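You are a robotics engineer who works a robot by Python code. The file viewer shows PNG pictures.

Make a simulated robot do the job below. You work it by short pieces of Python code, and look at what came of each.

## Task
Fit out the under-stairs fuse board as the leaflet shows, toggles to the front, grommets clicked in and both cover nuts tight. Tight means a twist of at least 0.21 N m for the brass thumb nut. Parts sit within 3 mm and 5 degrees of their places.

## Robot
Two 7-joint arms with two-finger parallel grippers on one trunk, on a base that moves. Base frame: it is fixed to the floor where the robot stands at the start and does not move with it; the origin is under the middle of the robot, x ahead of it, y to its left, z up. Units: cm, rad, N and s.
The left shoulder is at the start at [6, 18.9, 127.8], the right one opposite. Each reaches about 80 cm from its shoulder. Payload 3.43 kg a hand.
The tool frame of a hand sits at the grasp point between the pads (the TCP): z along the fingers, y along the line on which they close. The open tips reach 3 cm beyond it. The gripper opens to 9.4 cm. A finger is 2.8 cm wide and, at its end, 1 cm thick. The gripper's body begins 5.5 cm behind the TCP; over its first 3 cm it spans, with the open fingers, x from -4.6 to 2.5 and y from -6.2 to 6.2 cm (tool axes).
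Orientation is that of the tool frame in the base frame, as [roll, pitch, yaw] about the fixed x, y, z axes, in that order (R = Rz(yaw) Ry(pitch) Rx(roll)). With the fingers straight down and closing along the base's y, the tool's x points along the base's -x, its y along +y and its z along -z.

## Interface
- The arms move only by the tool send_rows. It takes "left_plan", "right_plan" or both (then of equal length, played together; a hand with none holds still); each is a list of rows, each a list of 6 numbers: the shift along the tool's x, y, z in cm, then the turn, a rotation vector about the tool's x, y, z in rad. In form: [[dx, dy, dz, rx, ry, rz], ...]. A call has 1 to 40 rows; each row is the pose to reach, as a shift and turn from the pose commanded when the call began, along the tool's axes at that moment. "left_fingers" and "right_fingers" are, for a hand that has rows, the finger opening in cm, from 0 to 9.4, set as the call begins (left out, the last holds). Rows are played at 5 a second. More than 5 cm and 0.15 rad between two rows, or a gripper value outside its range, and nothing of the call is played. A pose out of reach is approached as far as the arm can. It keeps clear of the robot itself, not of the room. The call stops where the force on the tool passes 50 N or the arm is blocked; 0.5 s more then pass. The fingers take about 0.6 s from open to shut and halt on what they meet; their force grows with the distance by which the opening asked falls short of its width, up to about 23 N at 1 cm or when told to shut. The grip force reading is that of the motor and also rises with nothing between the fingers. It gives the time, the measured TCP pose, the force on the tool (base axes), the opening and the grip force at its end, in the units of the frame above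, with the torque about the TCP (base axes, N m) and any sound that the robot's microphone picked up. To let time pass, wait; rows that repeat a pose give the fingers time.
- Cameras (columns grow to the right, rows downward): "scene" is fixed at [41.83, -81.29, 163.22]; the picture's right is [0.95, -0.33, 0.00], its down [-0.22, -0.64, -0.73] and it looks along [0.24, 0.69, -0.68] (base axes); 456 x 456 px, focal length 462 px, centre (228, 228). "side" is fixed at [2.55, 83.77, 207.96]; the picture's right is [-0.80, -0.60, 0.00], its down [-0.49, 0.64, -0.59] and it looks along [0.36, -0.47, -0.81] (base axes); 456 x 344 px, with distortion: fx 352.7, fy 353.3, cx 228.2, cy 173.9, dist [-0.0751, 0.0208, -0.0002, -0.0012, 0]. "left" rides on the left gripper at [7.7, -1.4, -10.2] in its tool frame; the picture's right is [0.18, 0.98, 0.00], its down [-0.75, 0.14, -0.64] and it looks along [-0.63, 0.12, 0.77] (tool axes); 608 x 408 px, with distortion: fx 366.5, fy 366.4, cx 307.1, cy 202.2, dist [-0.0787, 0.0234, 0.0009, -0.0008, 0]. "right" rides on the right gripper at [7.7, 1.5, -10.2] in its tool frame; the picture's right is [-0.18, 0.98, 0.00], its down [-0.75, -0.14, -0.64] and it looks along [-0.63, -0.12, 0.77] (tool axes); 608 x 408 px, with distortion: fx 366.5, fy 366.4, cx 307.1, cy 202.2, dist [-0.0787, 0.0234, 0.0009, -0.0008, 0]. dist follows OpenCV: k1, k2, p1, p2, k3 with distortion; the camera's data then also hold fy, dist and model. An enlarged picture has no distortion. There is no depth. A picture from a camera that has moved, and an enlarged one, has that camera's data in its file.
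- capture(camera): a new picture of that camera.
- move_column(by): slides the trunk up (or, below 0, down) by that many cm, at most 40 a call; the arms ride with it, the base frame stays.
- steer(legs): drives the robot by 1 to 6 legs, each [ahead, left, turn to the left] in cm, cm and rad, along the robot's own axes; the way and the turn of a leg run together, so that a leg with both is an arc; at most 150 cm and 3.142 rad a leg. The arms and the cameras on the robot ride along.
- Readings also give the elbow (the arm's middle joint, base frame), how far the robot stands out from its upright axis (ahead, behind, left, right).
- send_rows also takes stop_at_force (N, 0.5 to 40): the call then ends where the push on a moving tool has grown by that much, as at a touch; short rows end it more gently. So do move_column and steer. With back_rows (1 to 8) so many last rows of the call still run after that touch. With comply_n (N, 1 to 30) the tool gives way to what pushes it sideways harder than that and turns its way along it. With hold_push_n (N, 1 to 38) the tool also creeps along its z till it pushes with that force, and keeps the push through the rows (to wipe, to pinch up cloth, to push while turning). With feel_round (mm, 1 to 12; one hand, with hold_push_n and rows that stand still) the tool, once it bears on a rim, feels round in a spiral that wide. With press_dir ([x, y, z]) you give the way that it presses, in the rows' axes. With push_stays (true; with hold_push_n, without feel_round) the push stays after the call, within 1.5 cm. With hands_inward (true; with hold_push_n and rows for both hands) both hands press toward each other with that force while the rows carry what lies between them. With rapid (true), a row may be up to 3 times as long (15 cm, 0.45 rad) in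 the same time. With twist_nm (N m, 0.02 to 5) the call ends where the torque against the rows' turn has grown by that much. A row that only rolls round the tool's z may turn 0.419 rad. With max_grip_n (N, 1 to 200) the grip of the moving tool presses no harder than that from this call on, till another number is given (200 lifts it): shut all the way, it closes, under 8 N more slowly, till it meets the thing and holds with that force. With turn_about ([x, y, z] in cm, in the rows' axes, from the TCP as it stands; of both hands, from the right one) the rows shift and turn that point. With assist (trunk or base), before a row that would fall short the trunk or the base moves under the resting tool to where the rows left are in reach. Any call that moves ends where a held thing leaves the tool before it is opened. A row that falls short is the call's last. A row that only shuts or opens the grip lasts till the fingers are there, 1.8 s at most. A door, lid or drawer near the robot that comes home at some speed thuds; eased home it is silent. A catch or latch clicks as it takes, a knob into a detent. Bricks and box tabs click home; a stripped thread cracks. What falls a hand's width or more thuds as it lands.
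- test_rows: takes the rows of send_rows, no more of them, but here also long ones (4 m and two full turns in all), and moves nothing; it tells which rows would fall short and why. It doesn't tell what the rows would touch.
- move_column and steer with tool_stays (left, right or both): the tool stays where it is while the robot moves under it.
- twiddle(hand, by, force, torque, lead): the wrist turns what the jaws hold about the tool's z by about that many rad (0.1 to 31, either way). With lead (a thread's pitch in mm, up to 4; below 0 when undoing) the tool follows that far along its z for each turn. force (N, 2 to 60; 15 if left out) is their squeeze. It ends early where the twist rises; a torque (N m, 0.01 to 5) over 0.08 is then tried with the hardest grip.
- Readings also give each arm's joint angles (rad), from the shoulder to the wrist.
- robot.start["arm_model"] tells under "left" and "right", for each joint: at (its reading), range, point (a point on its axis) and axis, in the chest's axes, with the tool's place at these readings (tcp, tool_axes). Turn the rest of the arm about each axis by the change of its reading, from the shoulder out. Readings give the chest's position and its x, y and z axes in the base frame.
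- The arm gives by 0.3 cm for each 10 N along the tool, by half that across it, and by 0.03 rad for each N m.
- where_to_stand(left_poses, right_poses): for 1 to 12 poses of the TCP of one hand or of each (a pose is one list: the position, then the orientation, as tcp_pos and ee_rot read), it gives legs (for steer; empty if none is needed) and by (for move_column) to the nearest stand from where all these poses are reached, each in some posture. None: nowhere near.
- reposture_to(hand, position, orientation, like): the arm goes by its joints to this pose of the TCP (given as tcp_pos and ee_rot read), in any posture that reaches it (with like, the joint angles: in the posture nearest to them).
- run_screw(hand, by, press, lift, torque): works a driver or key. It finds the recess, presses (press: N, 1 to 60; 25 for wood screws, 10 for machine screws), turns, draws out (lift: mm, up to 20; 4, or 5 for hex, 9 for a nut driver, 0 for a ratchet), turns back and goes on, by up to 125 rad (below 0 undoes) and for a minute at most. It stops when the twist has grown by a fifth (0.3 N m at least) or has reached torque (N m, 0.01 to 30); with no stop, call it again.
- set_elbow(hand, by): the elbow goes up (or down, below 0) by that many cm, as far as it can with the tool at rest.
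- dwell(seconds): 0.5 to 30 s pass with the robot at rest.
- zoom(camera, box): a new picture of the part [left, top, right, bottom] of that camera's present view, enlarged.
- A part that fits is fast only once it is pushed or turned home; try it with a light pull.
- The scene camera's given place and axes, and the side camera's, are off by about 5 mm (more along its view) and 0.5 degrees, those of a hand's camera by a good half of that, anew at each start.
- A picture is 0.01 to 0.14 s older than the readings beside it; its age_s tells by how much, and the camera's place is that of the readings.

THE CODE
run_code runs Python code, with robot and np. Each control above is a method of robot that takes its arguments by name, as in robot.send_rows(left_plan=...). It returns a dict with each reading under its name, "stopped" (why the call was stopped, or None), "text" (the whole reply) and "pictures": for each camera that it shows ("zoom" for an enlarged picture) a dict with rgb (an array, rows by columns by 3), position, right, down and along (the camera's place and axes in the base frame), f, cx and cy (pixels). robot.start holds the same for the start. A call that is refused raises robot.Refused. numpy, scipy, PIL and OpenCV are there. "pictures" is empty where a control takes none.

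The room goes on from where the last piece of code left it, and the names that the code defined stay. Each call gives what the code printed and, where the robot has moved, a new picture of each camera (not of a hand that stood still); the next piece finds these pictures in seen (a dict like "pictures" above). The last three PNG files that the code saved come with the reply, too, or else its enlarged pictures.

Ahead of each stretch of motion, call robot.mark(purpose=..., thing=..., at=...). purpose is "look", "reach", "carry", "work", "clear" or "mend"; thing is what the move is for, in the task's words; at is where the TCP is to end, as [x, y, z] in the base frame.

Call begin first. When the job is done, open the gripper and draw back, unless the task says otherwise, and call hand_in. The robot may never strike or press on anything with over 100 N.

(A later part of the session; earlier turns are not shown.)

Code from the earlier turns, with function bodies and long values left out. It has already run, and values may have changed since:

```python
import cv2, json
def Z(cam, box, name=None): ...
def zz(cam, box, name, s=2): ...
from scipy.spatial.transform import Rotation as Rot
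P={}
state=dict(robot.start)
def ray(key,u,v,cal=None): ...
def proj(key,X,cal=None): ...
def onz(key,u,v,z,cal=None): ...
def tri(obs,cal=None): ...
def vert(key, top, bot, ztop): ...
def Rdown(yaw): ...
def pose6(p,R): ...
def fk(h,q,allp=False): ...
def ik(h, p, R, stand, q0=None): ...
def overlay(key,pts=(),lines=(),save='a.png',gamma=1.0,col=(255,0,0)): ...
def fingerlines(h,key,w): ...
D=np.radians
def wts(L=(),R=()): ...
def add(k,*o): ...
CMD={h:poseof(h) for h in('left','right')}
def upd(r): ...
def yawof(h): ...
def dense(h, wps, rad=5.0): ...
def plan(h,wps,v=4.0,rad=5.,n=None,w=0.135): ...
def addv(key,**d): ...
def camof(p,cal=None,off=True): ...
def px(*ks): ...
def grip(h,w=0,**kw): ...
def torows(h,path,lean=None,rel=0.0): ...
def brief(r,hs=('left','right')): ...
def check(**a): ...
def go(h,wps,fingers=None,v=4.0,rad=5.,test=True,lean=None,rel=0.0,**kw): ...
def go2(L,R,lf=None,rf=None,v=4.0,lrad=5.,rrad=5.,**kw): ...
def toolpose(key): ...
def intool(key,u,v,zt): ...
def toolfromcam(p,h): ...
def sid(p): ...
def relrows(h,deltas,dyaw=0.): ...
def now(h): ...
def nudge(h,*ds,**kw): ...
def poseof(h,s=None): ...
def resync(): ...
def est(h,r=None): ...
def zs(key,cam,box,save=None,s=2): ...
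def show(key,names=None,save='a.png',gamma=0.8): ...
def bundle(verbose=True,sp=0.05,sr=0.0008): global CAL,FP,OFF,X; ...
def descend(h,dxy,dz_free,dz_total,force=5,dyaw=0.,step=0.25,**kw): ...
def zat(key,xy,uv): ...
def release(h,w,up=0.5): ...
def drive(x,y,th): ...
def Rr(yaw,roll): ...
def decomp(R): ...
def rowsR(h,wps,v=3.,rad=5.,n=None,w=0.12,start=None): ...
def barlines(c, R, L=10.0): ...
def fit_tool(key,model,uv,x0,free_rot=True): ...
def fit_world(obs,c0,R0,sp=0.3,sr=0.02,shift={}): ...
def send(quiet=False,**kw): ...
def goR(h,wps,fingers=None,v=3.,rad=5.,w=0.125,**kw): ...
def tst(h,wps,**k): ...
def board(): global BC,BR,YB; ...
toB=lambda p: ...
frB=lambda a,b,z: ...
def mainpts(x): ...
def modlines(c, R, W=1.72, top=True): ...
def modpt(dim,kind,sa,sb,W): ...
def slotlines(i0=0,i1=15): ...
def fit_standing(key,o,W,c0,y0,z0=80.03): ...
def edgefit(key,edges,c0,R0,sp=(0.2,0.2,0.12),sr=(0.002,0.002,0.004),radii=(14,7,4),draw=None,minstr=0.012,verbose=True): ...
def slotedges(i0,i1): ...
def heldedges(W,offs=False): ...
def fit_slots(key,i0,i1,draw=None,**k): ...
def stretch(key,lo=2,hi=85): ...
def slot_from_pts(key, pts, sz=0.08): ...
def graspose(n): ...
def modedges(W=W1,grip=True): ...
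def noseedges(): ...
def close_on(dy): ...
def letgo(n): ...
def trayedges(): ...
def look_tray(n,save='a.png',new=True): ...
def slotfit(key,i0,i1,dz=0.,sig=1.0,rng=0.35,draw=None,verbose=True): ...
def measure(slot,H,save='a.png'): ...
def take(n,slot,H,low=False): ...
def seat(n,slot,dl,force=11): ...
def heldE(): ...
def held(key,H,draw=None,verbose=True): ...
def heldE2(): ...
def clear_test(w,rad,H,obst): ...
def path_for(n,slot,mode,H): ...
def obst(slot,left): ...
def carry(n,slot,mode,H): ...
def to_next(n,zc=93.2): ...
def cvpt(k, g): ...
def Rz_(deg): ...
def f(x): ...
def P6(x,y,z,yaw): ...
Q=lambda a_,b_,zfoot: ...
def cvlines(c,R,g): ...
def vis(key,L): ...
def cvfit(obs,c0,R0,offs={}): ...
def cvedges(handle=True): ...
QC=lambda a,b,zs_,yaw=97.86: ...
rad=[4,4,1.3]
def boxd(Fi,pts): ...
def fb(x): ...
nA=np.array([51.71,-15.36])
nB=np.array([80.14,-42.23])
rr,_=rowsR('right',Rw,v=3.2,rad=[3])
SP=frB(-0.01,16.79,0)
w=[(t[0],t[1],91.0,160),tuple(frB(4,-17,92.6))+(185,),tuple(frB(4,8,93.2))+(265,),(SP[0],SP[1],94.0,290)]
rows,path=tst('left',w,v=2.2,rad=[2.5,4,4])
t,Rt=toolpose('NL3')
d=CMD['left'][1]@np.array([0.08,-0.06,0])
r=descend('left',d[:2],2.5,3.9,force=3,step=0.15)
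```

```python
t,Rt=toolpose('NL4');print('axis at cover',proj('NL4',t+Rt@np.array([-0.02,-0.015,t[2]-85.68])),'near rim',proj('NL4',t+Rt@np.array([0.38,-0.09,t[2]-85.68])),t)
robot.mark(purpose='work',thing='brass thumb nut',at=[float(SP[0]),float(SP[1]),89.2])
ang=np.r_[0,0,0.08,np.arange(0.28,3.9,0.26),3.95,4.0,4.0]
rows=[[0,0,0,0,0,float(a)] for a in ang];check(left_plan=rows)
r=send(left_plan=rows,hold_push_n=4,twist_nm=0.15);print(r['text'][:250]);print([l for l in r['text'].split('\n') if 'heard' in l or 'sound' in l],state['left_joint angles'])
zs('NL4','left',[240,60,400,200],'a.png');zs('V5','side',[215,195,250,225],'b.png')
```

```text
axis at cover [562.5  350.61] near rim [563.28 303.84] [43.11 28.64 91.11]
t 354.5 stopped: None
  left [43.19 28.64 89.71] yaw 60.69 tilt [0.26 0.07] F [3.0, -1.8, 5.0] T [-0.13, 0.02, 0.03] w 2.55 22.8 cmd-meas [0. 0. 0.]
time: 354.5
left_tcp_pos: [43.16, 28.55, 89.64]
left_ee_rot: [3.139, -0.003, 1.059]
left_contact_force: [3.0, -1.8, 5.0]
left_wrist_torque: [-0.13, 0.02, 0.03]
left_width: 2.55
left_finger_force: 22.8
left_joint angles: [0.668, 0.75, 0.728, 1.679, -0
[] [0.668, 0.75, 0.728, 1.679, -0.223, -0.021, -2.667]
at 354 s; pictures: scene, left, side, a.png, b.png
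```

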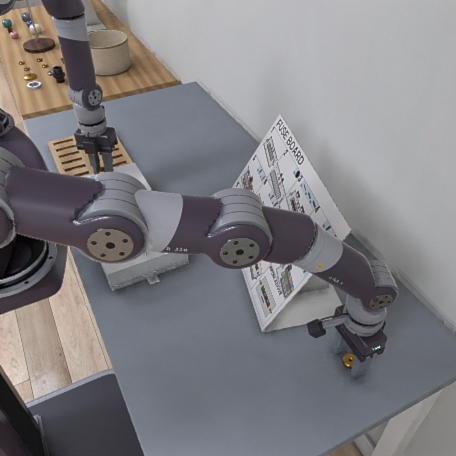

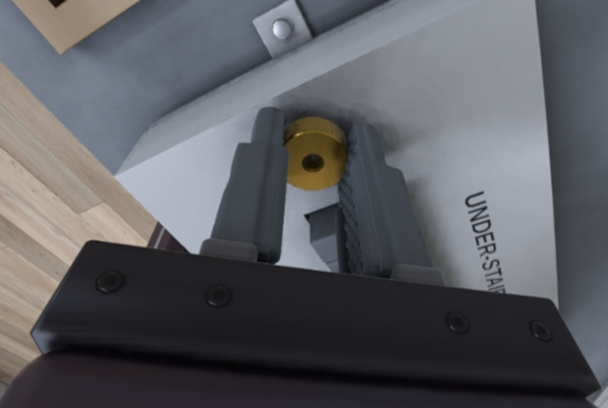

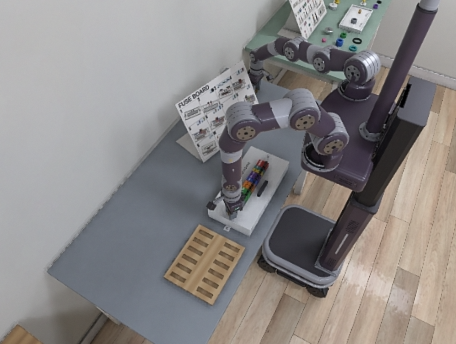

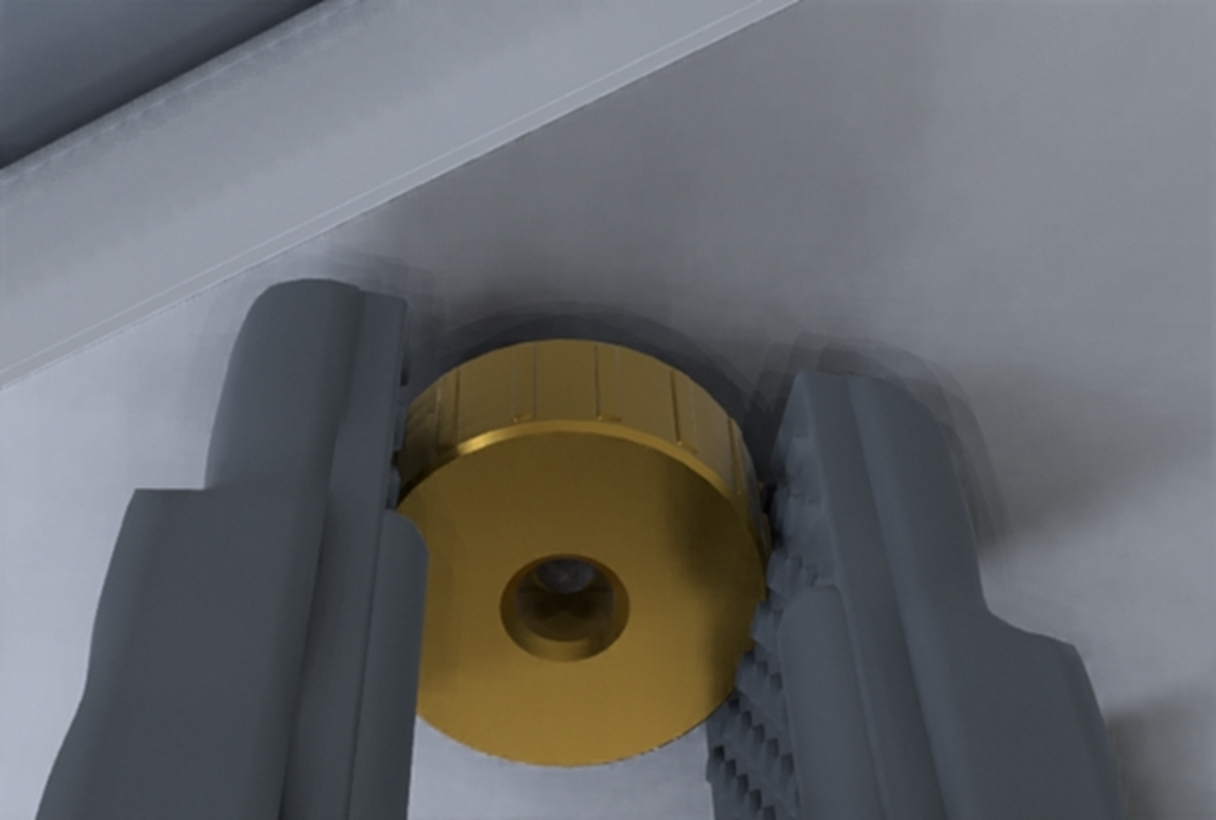

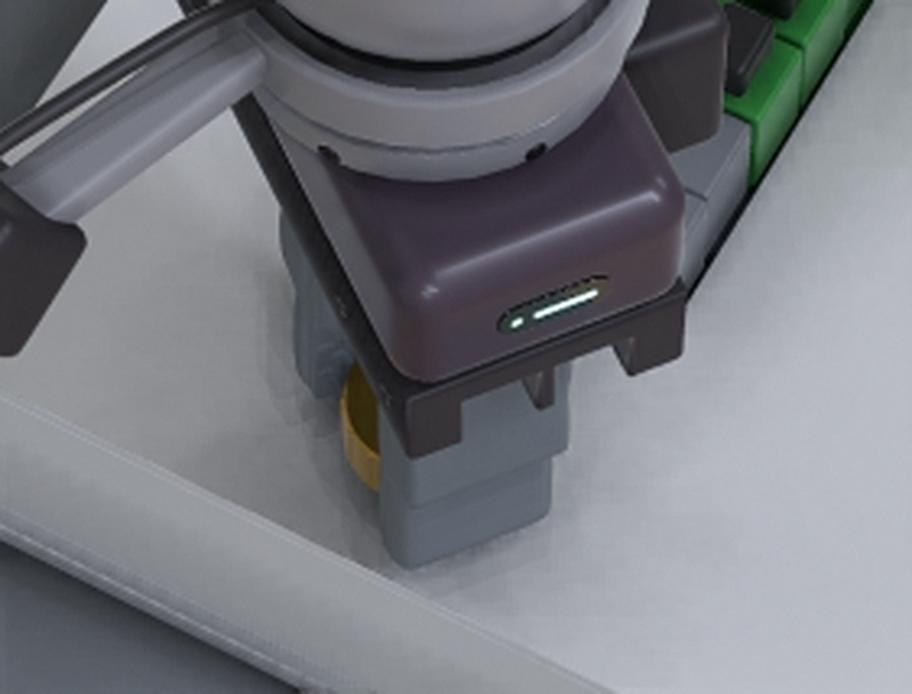

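```python
r=upd(robot.twiddle(hand='left',by=31,force=15,torque=0.3,lead=1.0));print(r['text'][:1500])
resync();zs('NL4','left',[240,60,400,200],'a.png');zs('V5','side',[215,195,250,225],'b.png')
```

```text
time: 420.7
left_tcp_pos: [43.14, 28.5, 89.54]
left_ee_rot: [3.132, -0.006, -1.574]
left_contact_force: [1.0, 0.0, -0.6]
left_mean force: [-0.25, 0.0, -0.38]
left_wrist_torque: [0.0, -0.01, -0.01]
left_width: 3.96
left_finger_force: 0.0
left_joint angles: [0.661, 0.756, 0.733, 1.662, -2.712, 0.002, -2.806]
left_elbow: [40.73, 26.43, 137.22]
right_tcp_pos: [80.04, -41.9, 83.6]
right_ee_rot: [3.138, -0.001, -3.053]
right_contact_force: [0.2, -0.5, -0.3]
right_mean force: [0.04, -0.1, -0.08]
right_wrist_torque: [0.0, 0.01, -0.02]
right_width: 4.77
right_finger_force: 0.0
right_joint angles: [0.356, 1.883, -0.305, 0.705, 0.005, 0.857, -0.307]
right_elbow: [57.47, -37.23, 119.3]
trunk travel left (down, up): [-85.0, 14.0]
robot x, y, heading: [18.82, -12.6, 0.141]
stands out: [61.6, 25.7, 43.7, 42.5]
chest position: [19.11, -12.58, 127.74]
chest axes: [[0.9902, 0.1395, -0.0021], [-0.1395, 0.9902, -0.0001], [0.002, 0.0004, 1.0]]
fingers rolled: 21.468
strokes: 8
at 421 s; pictures: scene, left, side, a.png, b.png
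```

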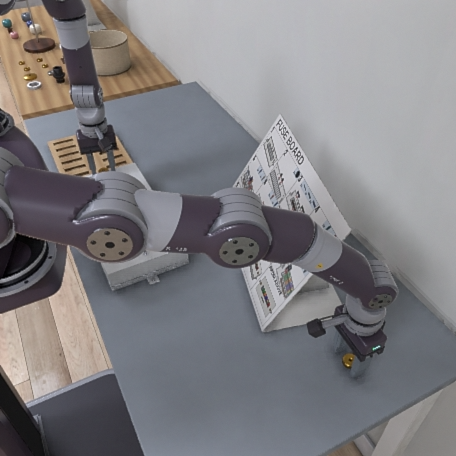

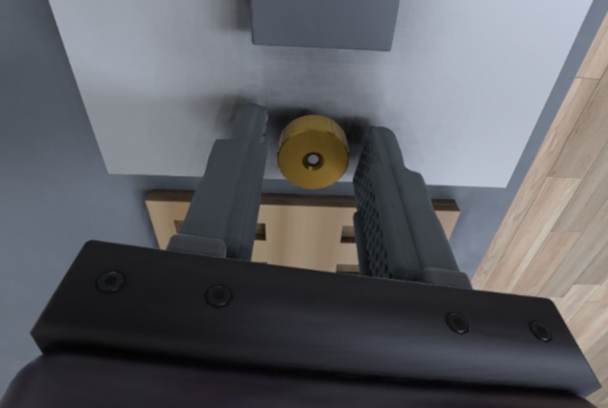

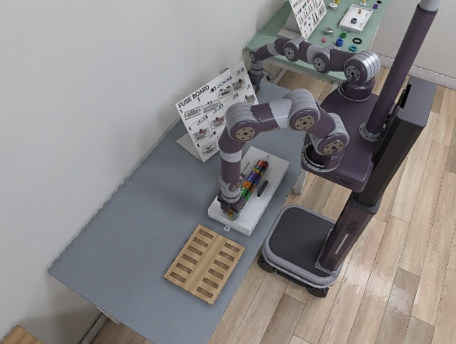

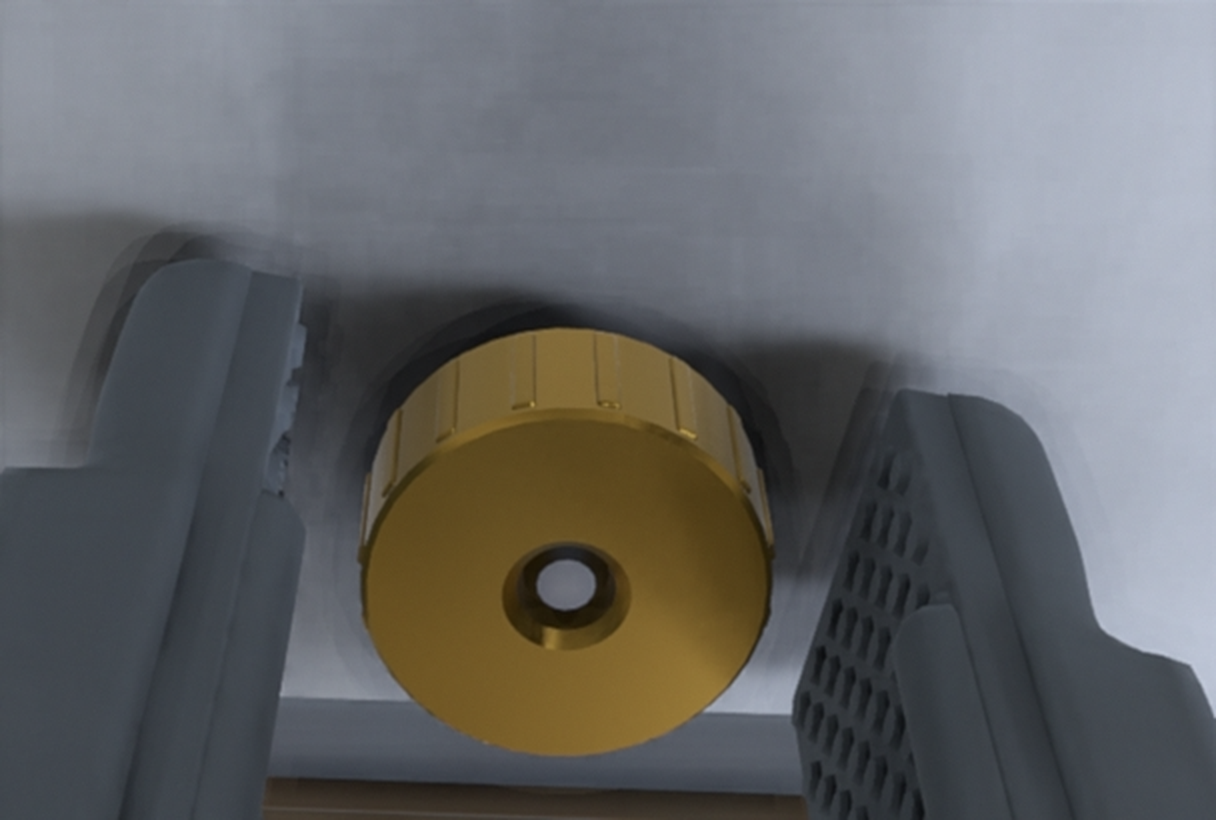

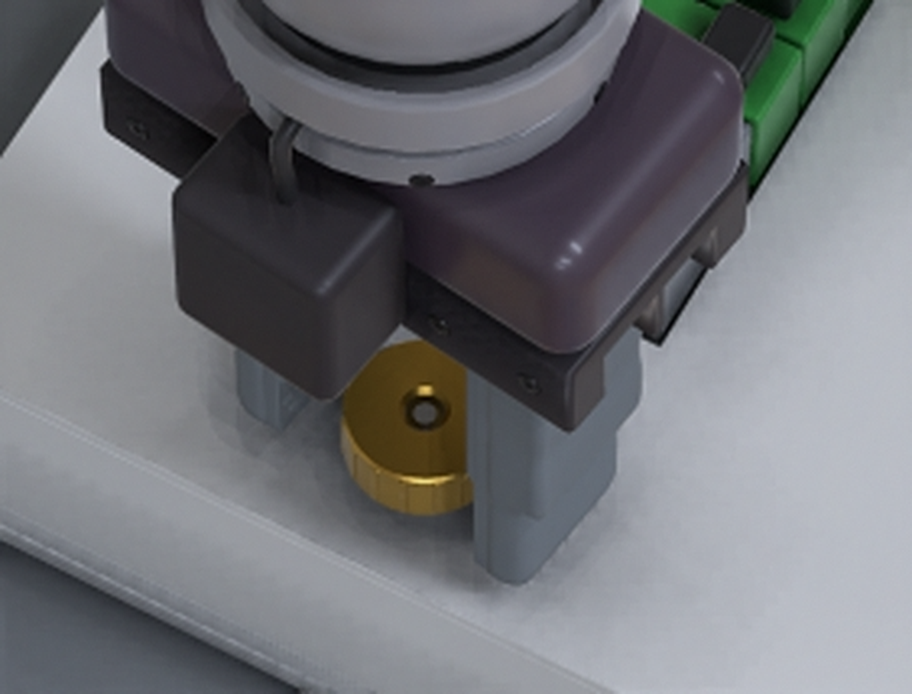

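```python
print(r['stopped'],[k for k in r if k not in('text','pictures')][-6:]);print(r['text'][-400:])
t,Rt=toolpose('NL4');print(t)
# tip below the nut's top face
for zt in(1.8,1.9,2.0):
    p=intool('NL4',566,595,zt);print(zt,p,'dia',np.linalg.norm(intool('NL4',361,590,zt)-intool('NL4',772,594,zt)),[ (dz_,np.round(intool('NL4',566,584,zt+dz_)[:2]-p[:2],2)) for dz_ in(0.1,0.15,0.2)])
print(toB(onz('V5',426,407,87.55)),toB(onz('V5',424,413,87.42)))
```

```text
None ['robot x, y, heading', 'stands out', 'chest position', 'chest axes', 'fingers rolled', 'strokes']
 0.0
right_joint angles: [0.356, 1.883, -0.305, 0.705, 0.005, 0.857, -0.307]
right_elbow: [57.47, -37.23, 119.3]
trunk travel left (down, up): [-85.0, 14.0]
robot x, y, heading: [18.82, -12.6, 0.141]
stands out: [61.6, 25.7, 43.7, 42.5]
chest position: [19.11, -12.58, 127.74]
chest axes: [[0.9902, 0.1395, -0.0021], [-0.1395, 0.9902, -0.0001], [0.002, 0.0004, 1.0]]
fingers rolled: 21.468
strokes: 8
[43.11 28.54 89.47]
1.8 [ 0.04 -0.02  1.8 ] dia 2.762470782500205 [(0.1, array([ 0.02, -0.  ])), (0.15, array([-0.01,  0.  ])), (0.2, array([-0.04,  0.01]))]
1.9 [-0.02 -0.    1.9 ] dia 2.785743143163691 [(0.1, array([ 0.02, -0.  ])), (0.15, array([-0.01,  0.  ])), (0.2, array([-0.04,  0.01]))]
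2.0 [-0.09  0.01  2.  ] dia 2.809015503827177 [(0.1, array([ 0.02, -0.  ])), (0.15, array([-0.01,  0.  ])), (0.2, array([-0.04,  0.01]))]
[ 0.05 16.61 87.55] [ 0.06 16.67 87.42]
at 421 s; pictures: none, as the robot has not moved
```

```python
r=upd(robot.twiddle(hand='left',by=20,force=15,torque=0.3,lead=1.0));print(r['stopped']);print(r['text'][:330],'...',r['text'][-300:])
resync();zs('NL4','left',[240,60,400,200],'a.png');zs('V5','side',[203,185,268,240],'b.png')
```

```text
the twist at the wrist rose to the torque asked for
time: 474.5
left_tcp_pos: [43.2, 28.61, 89.73]
left_ee_rot: [3.141, 0.02, 0.35]
left_contact_force: [-0.1, 0.1, 0.5]
left_mean force: [-0.03, 0.24, 0.19]
left_wrist_torque: [0.01, 0.01, -0.01]
left_width: 4.04
left_finger_force: 0.1
left_joint angles: [0.658, 0.784, 0.675, 1.698, -1.78, 0.007, -1.812]
left_elbow: [41.14, 26.68,  ... t x, y, heading: [18.82, -12.6, 0.141]
stands out: [61.6, 25.7, 43.7, 42.5]
chest position: [19.11, -12.58, 127.74]
chest axes: [[0.9902, 0.1395, -0.0021], [-0.1395, 0.9902, -0.0001], [0.002, 0.0004, 1.0]]
fingers rolled: 10.594
strokes: 6
stopped: the twist at the wrist rose to the torque asked for
at 475 s; pictures: scene, left, side, a.png, b.png
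```

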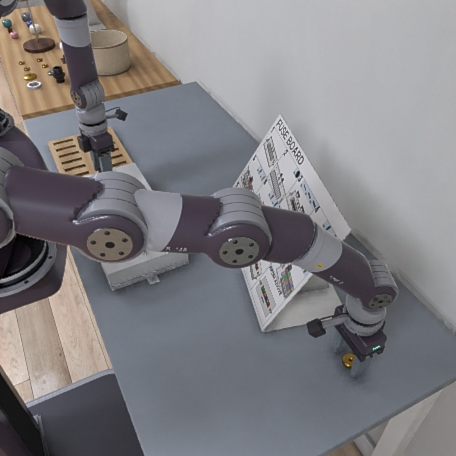

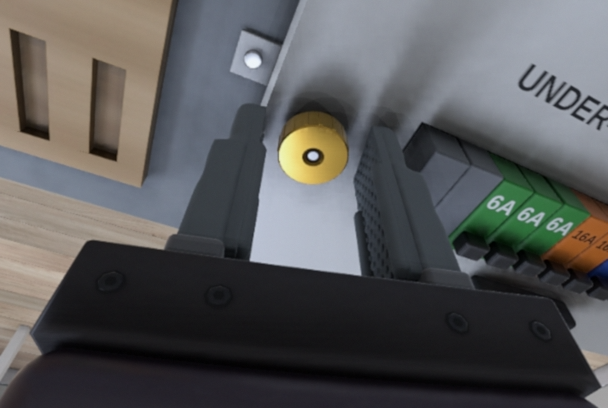

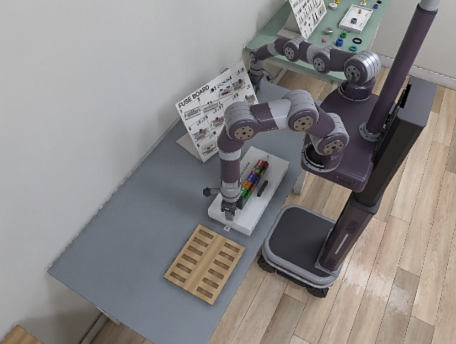

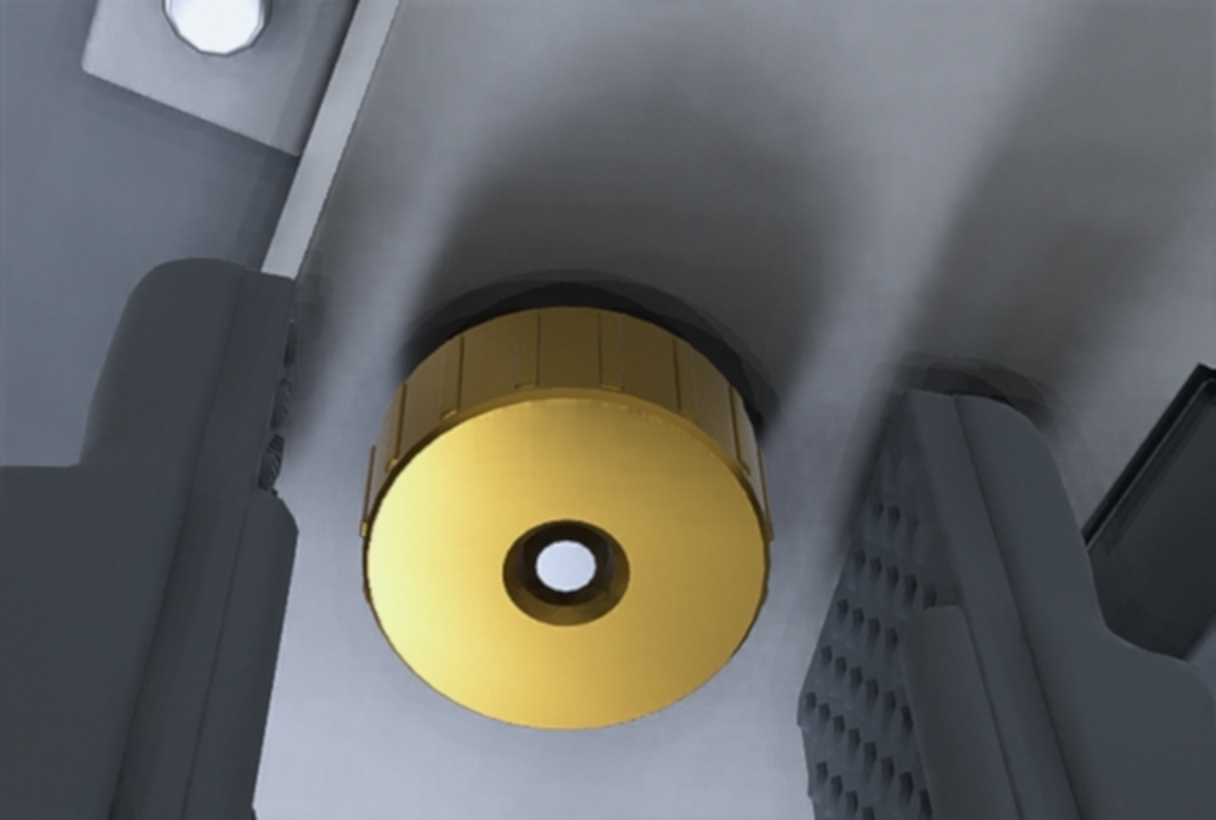

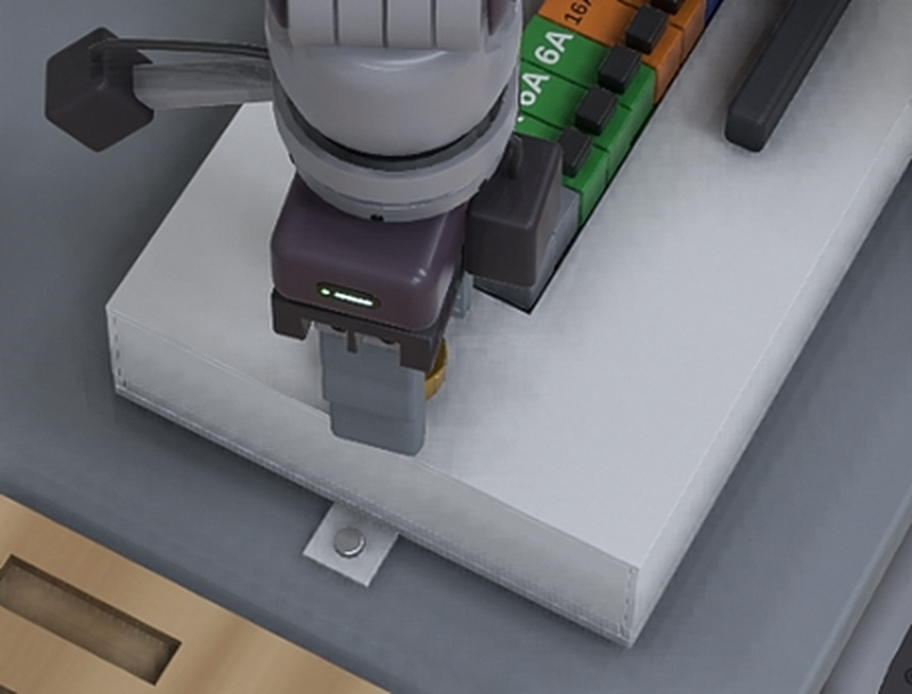

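```python
t,Rt=toolpose('NL4');print(t)
zt=2.2
for zt in(2.1,2.2,2.3):
    p=intool('NL4',566,573,zt);print(zt,p,'world z',(t+Rt@p)[2],'dia',np.linalg.norm(intool('NL4',365,568,zt)-intool('NL4',769,572,zt)),[ (dz_,np.round(intool('NL4',566,566,zt+dz_)[:2]-p[:2],2)) for dz_ in(0.05,0.1)])
zs('NR','right',[215,60,375,200],'b.png');print(CMD)
def brass(key,seed,thr=25):
    p=P[key];im=p['rgb'].astype(int);m=((im[...,0]-im[...,2])>thr).astype('uint8');n,lab=cv2.connectedComponents(m);mm=lab==lab[seed[1]//2,seed[0]//2];ys,xs=np.nonzero(mm);return 2*xs.min(),2*xs.max()+2,2*ys.min(),2*ys.max()+2
print(brass('NR',(653,690)))
```

```text
[43.16 28.51 89.71]
2.1 [ 0.02 -0.01  2.1 ] world z 87.61410613093267 dia 2.761911776287213 [(0.05, array([ 0.02, -0.  ])), (0.1, array([-0.01,  0.  ]))]
2.2 [-0.04  0.    2.2 ] world z 87.51529711707106 dia 2.7846058702683854 [(0.05, array([ 0.02, -0.  ])), (0.1, array([-0.01,  0.  ]))]
2.3 [-0.11  0.01  2.3 ] world z 87.41648810320946 dia 2.8072999642495566 [(0.05, array([ 0.02, -0.  ])), (0.1, array([-0.01,  0.  ]))]
{'left': (array([43.18, 28.56, 89.72]), array([[ 0.94,  0.34, -0.02],
       [ 0.34, -0.94, -0.01],
       [-0.02,  0.  , -1.  ]])), 'right': (array([ 80.04, -41.93,  83.6 ]), array([[-1.  , -0.09,  0.  ],
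       [-0.09,  1.  ,  0.  ],
       [-0.  ,  0.  , -1.  ]]))}
(np.int64(442), np.int64(848), np.int64(334), np.int64(750))
at 475 s; pictures: b.png
```

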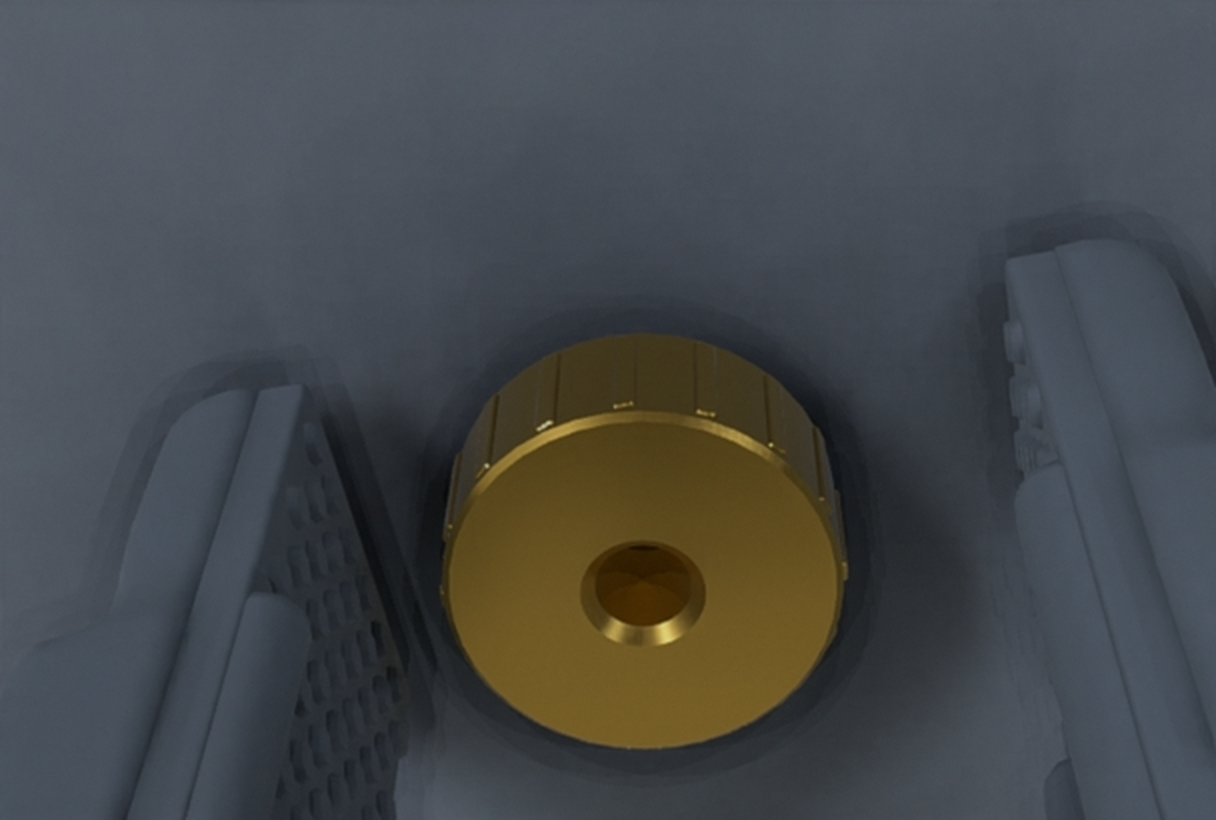

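```python
t=CMD['left'][0];rl,_=rowsR('left',[(t[0],t[1],95,20,0),(t[0]-1.5,t[1]+3,101,45,0)],v=2.2,rad=[2]);n=len(rl)
rr=[[-0.04,-0.30,0,0,0,0]]*n;check(left_plan=rl,right_plan=rr)
robot.mark(purpose='reach',thing='second brass thumb nut',at=[float(nB[0]),float(nB[1]),83.5])
r=send(left_plan=rl,right_plan=rr,right_fingers=0)
assert 2.4<state['right_width']<2.95 and state['right_finger_force']>15
zs('NR2','right',[215,60,375,200],'b.png')
t=CMD['right'][0];SM=frB(0,-16.8,0)
w=[(t[0],t[1],87,185),(62,-39,87.5,220),(53,-21,91,262),(SM[0]+0.5,SM[1]-2.5,94.0,295),(SM[0],SM[1],94.0,300)];rad=[1.5,6,5,1.2]
rows,path=tst('right',w,v=2.2,rad=rad);print([np.round(toB(p[:3]),1).tolist() for p in path[-9:]])
robot.mark(purpose='carry',thing='second brass thumb nut',at=[float(SM[0]),float(SM[1]),90.8])
r=goR('right',w,v=2.2,rad=rad)
zs('NR3','right',[215,60,375,200],'a.png');print(state["right joints allow a turn about the tool's z of"],state['right_joint angles'])
```

```text
TEST: left hand would fall short: row 6, 7, 8, 9 (row 6: the arm can't take that pose from this posture; short by 1.1 cm and 0.052 rad; another posture of the arm reaches the last pose; with assist the robot looks for a place from which the rows are in reach)
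Traceback (most recent call last):
  File "code150", line 2, in <module>
    rr=[[-0.04,-0.30,0,0,0,0]]*n;check(left_plan=rl,right_plan=rr)
                                 ~~~~~^^^^^^^^^^^^^^^^^^^^^^^^^^^^
  File "code23", line 31, in check
    if 'every row is in reach' not in t['text']: print('TEST:',t['text']); raise RuntimeError('rows fall short')
                                                                           ^^^^^^^^^^^^^^^^^^^^^^^^^^^^^^^^^^^^^
RuntimeError: rows fall short
at 475 s; pictures: scene, side
```

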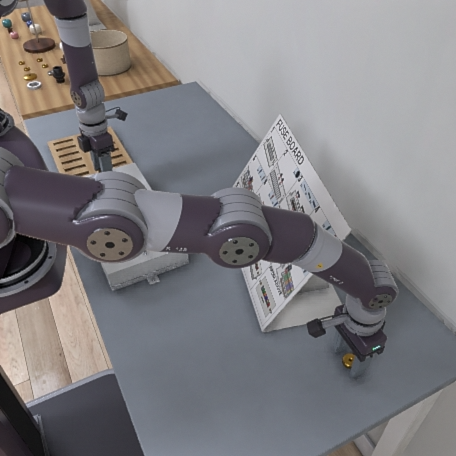

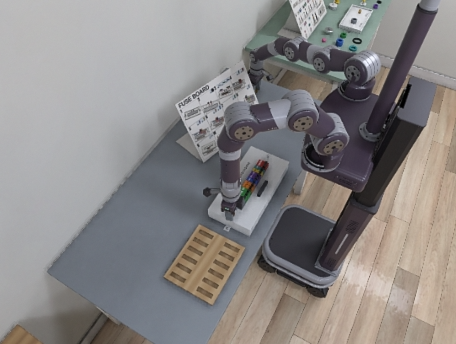

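```python
t=CMD['left'][0]
for w in([(t[0],t[1],97,20)],[(t[0],t[1],100,20)],[(t[0],t[1],94,20),(t[0],t[1],99,70)],[(t[0],t[1],94,20),(t[0]+1,t[1]+1,99,20)],[(t[0],t[1],94,20),(t[0]-1,t[1]+2,98,20)]):
    tst('left',w,v=2.0,rad=[2])
```

```text
7 every row is in reach
9 left hand would fall short: row 7, 8, 9 (row 7: the arm can't take that pose from this posture; short by 0.5 cm and 0.0 rad; another posture of the arm reaches 
12 every row is in reach
8 left hand would fall short: row 6, 7, 8 (row 6: the arm can't take that pose from this posture; short by 0.8 cm and 0.0 rad; another posture of the arm reaches 
8 every row is in reach
at 475 s; pictures: scene, side
```

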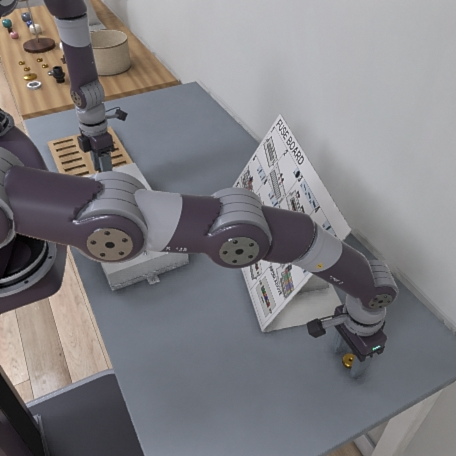

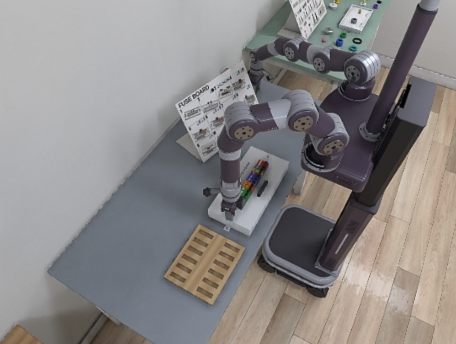

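```python
robot.mark(purpose='reach',thing='second brass thumb nut',at=[float(nB[0]),float(nB[1]),83.5])
r=send(right_plan=[[-0.04,-0.30,0,0,0,0]]*3,right_fingers=0)
if state['right_finger_force']<15 or state['right_width']>3: r=grip('right')
assert 2.4<state['right_width']<2.95 and state['right_finger_force']>15
zs('NR2','right',[215,60,375,200],'b.png')
t=CMD['right'][0];SM=frB(0,-16.8,0)
w=[(t[0],t[1],87,185,0),(62,-39,87.5,220,0),(53,-21,91,262,0),(SM[0]+0.5,SM[1]-2.5,94.0,295,0),(SM[0],SM[1],94.0,300,0)];rad=[1.5,6,5,1.2]
rr,path=rowsR('right',w,v=2.2,rad=rad);print([np.round(toB(p[:3]),1).tolist() for p in path[-9:]])
t=CMD['left'][0];rl,_=rowsR('left',[(t[0],t[1],94,20,0),(t[0]-1,t[1]+3,100,110,0)],v=2.0,rad=[2]);rl=rl+[rl[-1]]*(len(rr)-len(rl))
check(left_plan=rl,right_plan=rr)
robot.mark(purpose='carry',thing='second brass thumb nut',at=[float(SM[0]),float(SM[1]),90.8])
r=send(left_plan=rl,right_plan=rr)
zs('NR3','right',[215,60,375,200],'a.png');print(state["right joints allow a turn about the tool's z of"],state['right_joint angles'],state['left_joint angles'])
```

```text
t 475.8 stopped: None
  right [ 80.06 -42.08  83.61] yaw 185.07 tilt [-0.03  0.07] F [0.4, -1.1, 1.2] T [-0.03, -0.05, -0.02] w 2.54 23.0 cmd-meas [ 0.05 -0.15 -0.01]
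  > left_mean force: [-0.06, 0.24, -0.14]
  > right_mean force: [0.22, -0.25, 0.7]
[[2.3, -30.4, 91.7], [1.9, -28.3, 92.1], [1.5, -26.2, 92.6], [1.1, -24.1, 93.0], [0.7, -22.1, 93.4], [0.3, -20.0, 93.9], [0.1, -18.2, 94.0], [0.0, -17.2, 94.0], [-0.0, -16.8, 94.0]]
t 482.9 stopped: None
  left [42.08 31.76 99.97] yaw 110.30 tilt [ 0.26 -0.07] F [-0.1, 0.3, 0.4] T [0.01, 0.01, 0.01] w 4.04 0.0 cmd-meas [ 0.06 -0.13  0.02]
  right [47.78 -4.63 94.02] yaw 299.76 tilt [-0.17  0.12] F [0.7, 1.0, -0.4] T [0.0, -0.02, 0.0] w 2.54 23.4 cmd-meas [ 0.01 -0.05 -0.01]
[4.189, -1.745] [-0.759, 0.473, 0.986, 1.463, 0.016, 0.218, -1.208] [0.754, 0.932, -0.234, 2.351, 0.031, 0.087, -2.143]
at 483 s; pictures: scene, right, left, side, b.png, a.png
```

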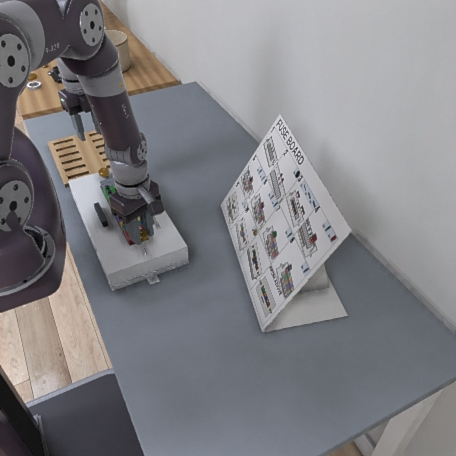

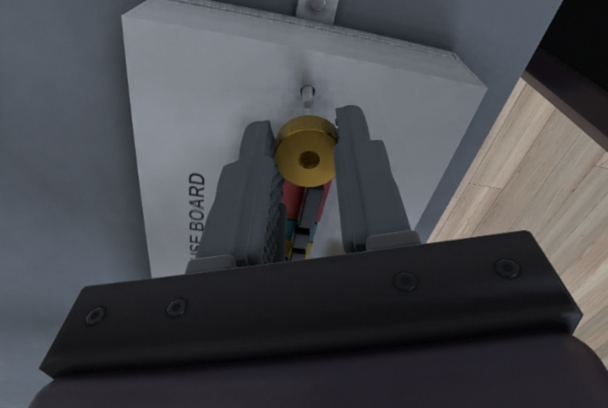

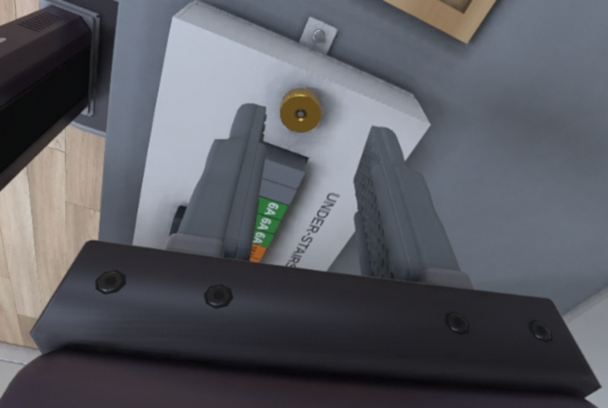

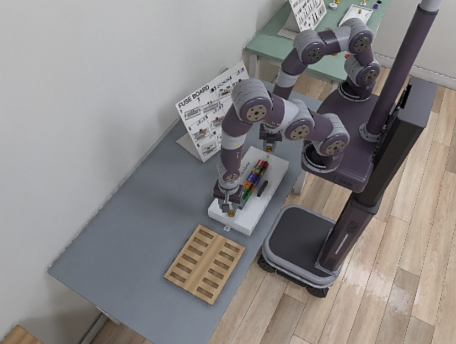

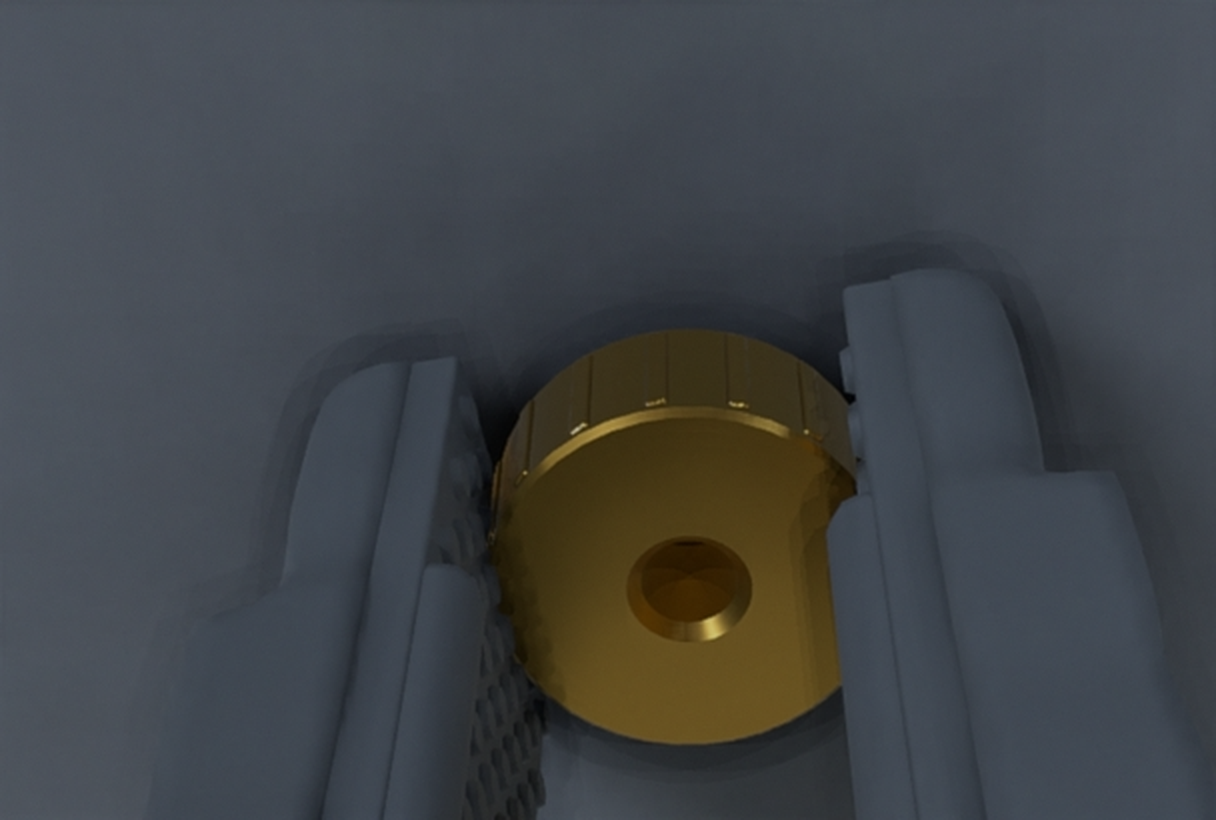

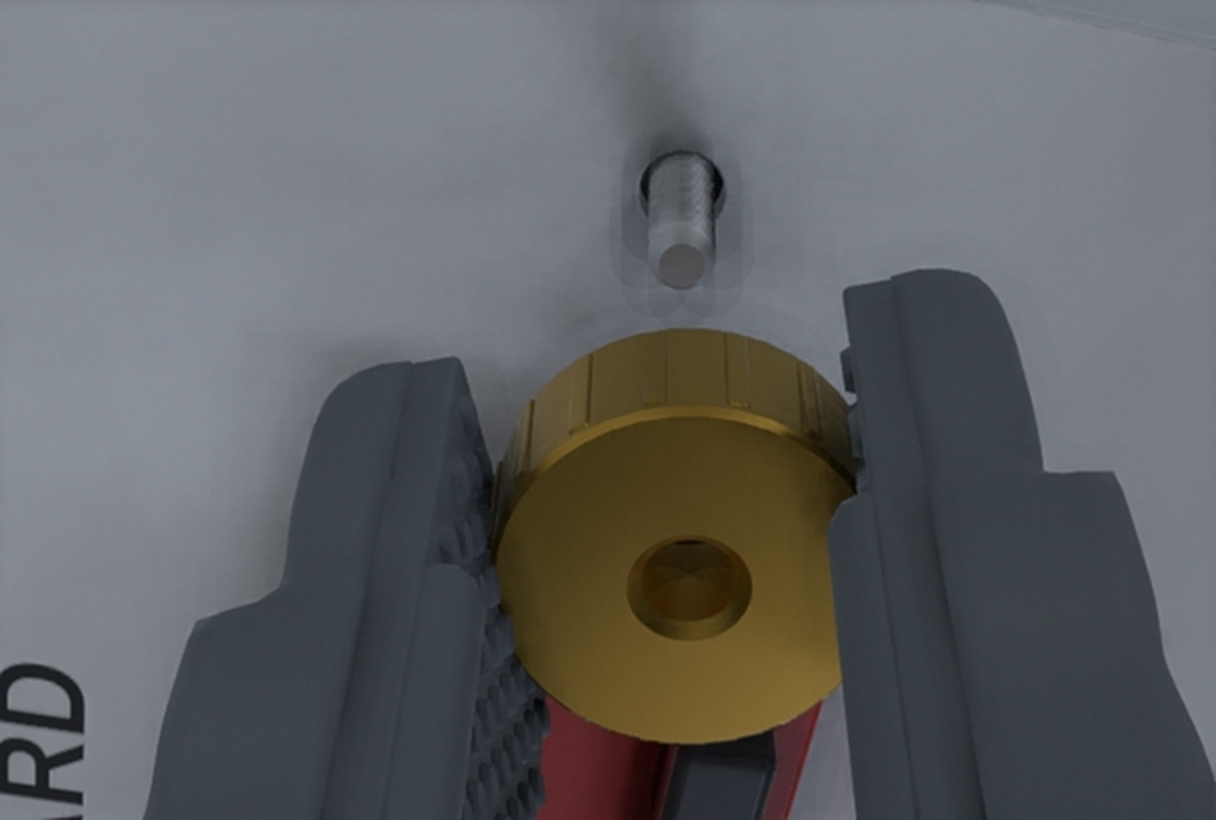

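```python
t,Rt=toolpose('NR3');print(t,CMD['right'][0],np.degrees(Rot.from_matrix(Rt@Rdown(D(300)).T).as_rotvec()))
nc=intool('NR3',689,587,1.82);print('nut',nc)
tip=onz('NR3',681,266,87.41+(t[2]-CMD['right'][0][2])*0.6);tt=Rt.T@(tip-t);print('tip',toB(tip),tt,'hole',toB(onz('NR3',682,188,85.68)))
dd=tt-nc;dd[2]=0;print(dd);assert np.abs(dd).max()<0.3
d=CMD['right'][1]@dd
r=descend('right',d[:2],2.6,4.0,force=3,step=0.15)
print(CMD['right'][1].T@np.array(state['right_contact_force']))
zs('NR4','right',[215,60,375,200],'a.png');zs('V4','scene',[120,220,170,270],'b.png')
```

```text
[47.85 -4.61 94.04] [47.8  -4.68 94.01] [ 0.16  0.25 -0.27]
nut [-0.07  0.01  1.82]
tip [  0.06 -16.77  87.43] [ 0.09 -0.    6.61] hole [  0.03 -16.72  85.68]
[ 0.15 -0.01  0.  ]
t 485.5 stopped: stopped in row 10 (right hand): the force on the tool changed by as much as was asked; the commanded pose now lies on the row's line, as far along as the tool got
  right [47.74 -4.76 90.95] yaw 299.93 tilt [-0.09  0.12] F [-0.2, -0.2, -0.3] T [0.0, -0.04, -0.01] w 2.54 22.8 cmd-meas [0. 0. 0.]
  > stopped in row 10 (right hand): the force on the tool changed by as much as was asked; the commanded pose now lies on the row's line, as far along as the tool got
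[0.07 0.27 0.3 ]
at 486 s; pictures: scene, right, side, a.png, b.png
```

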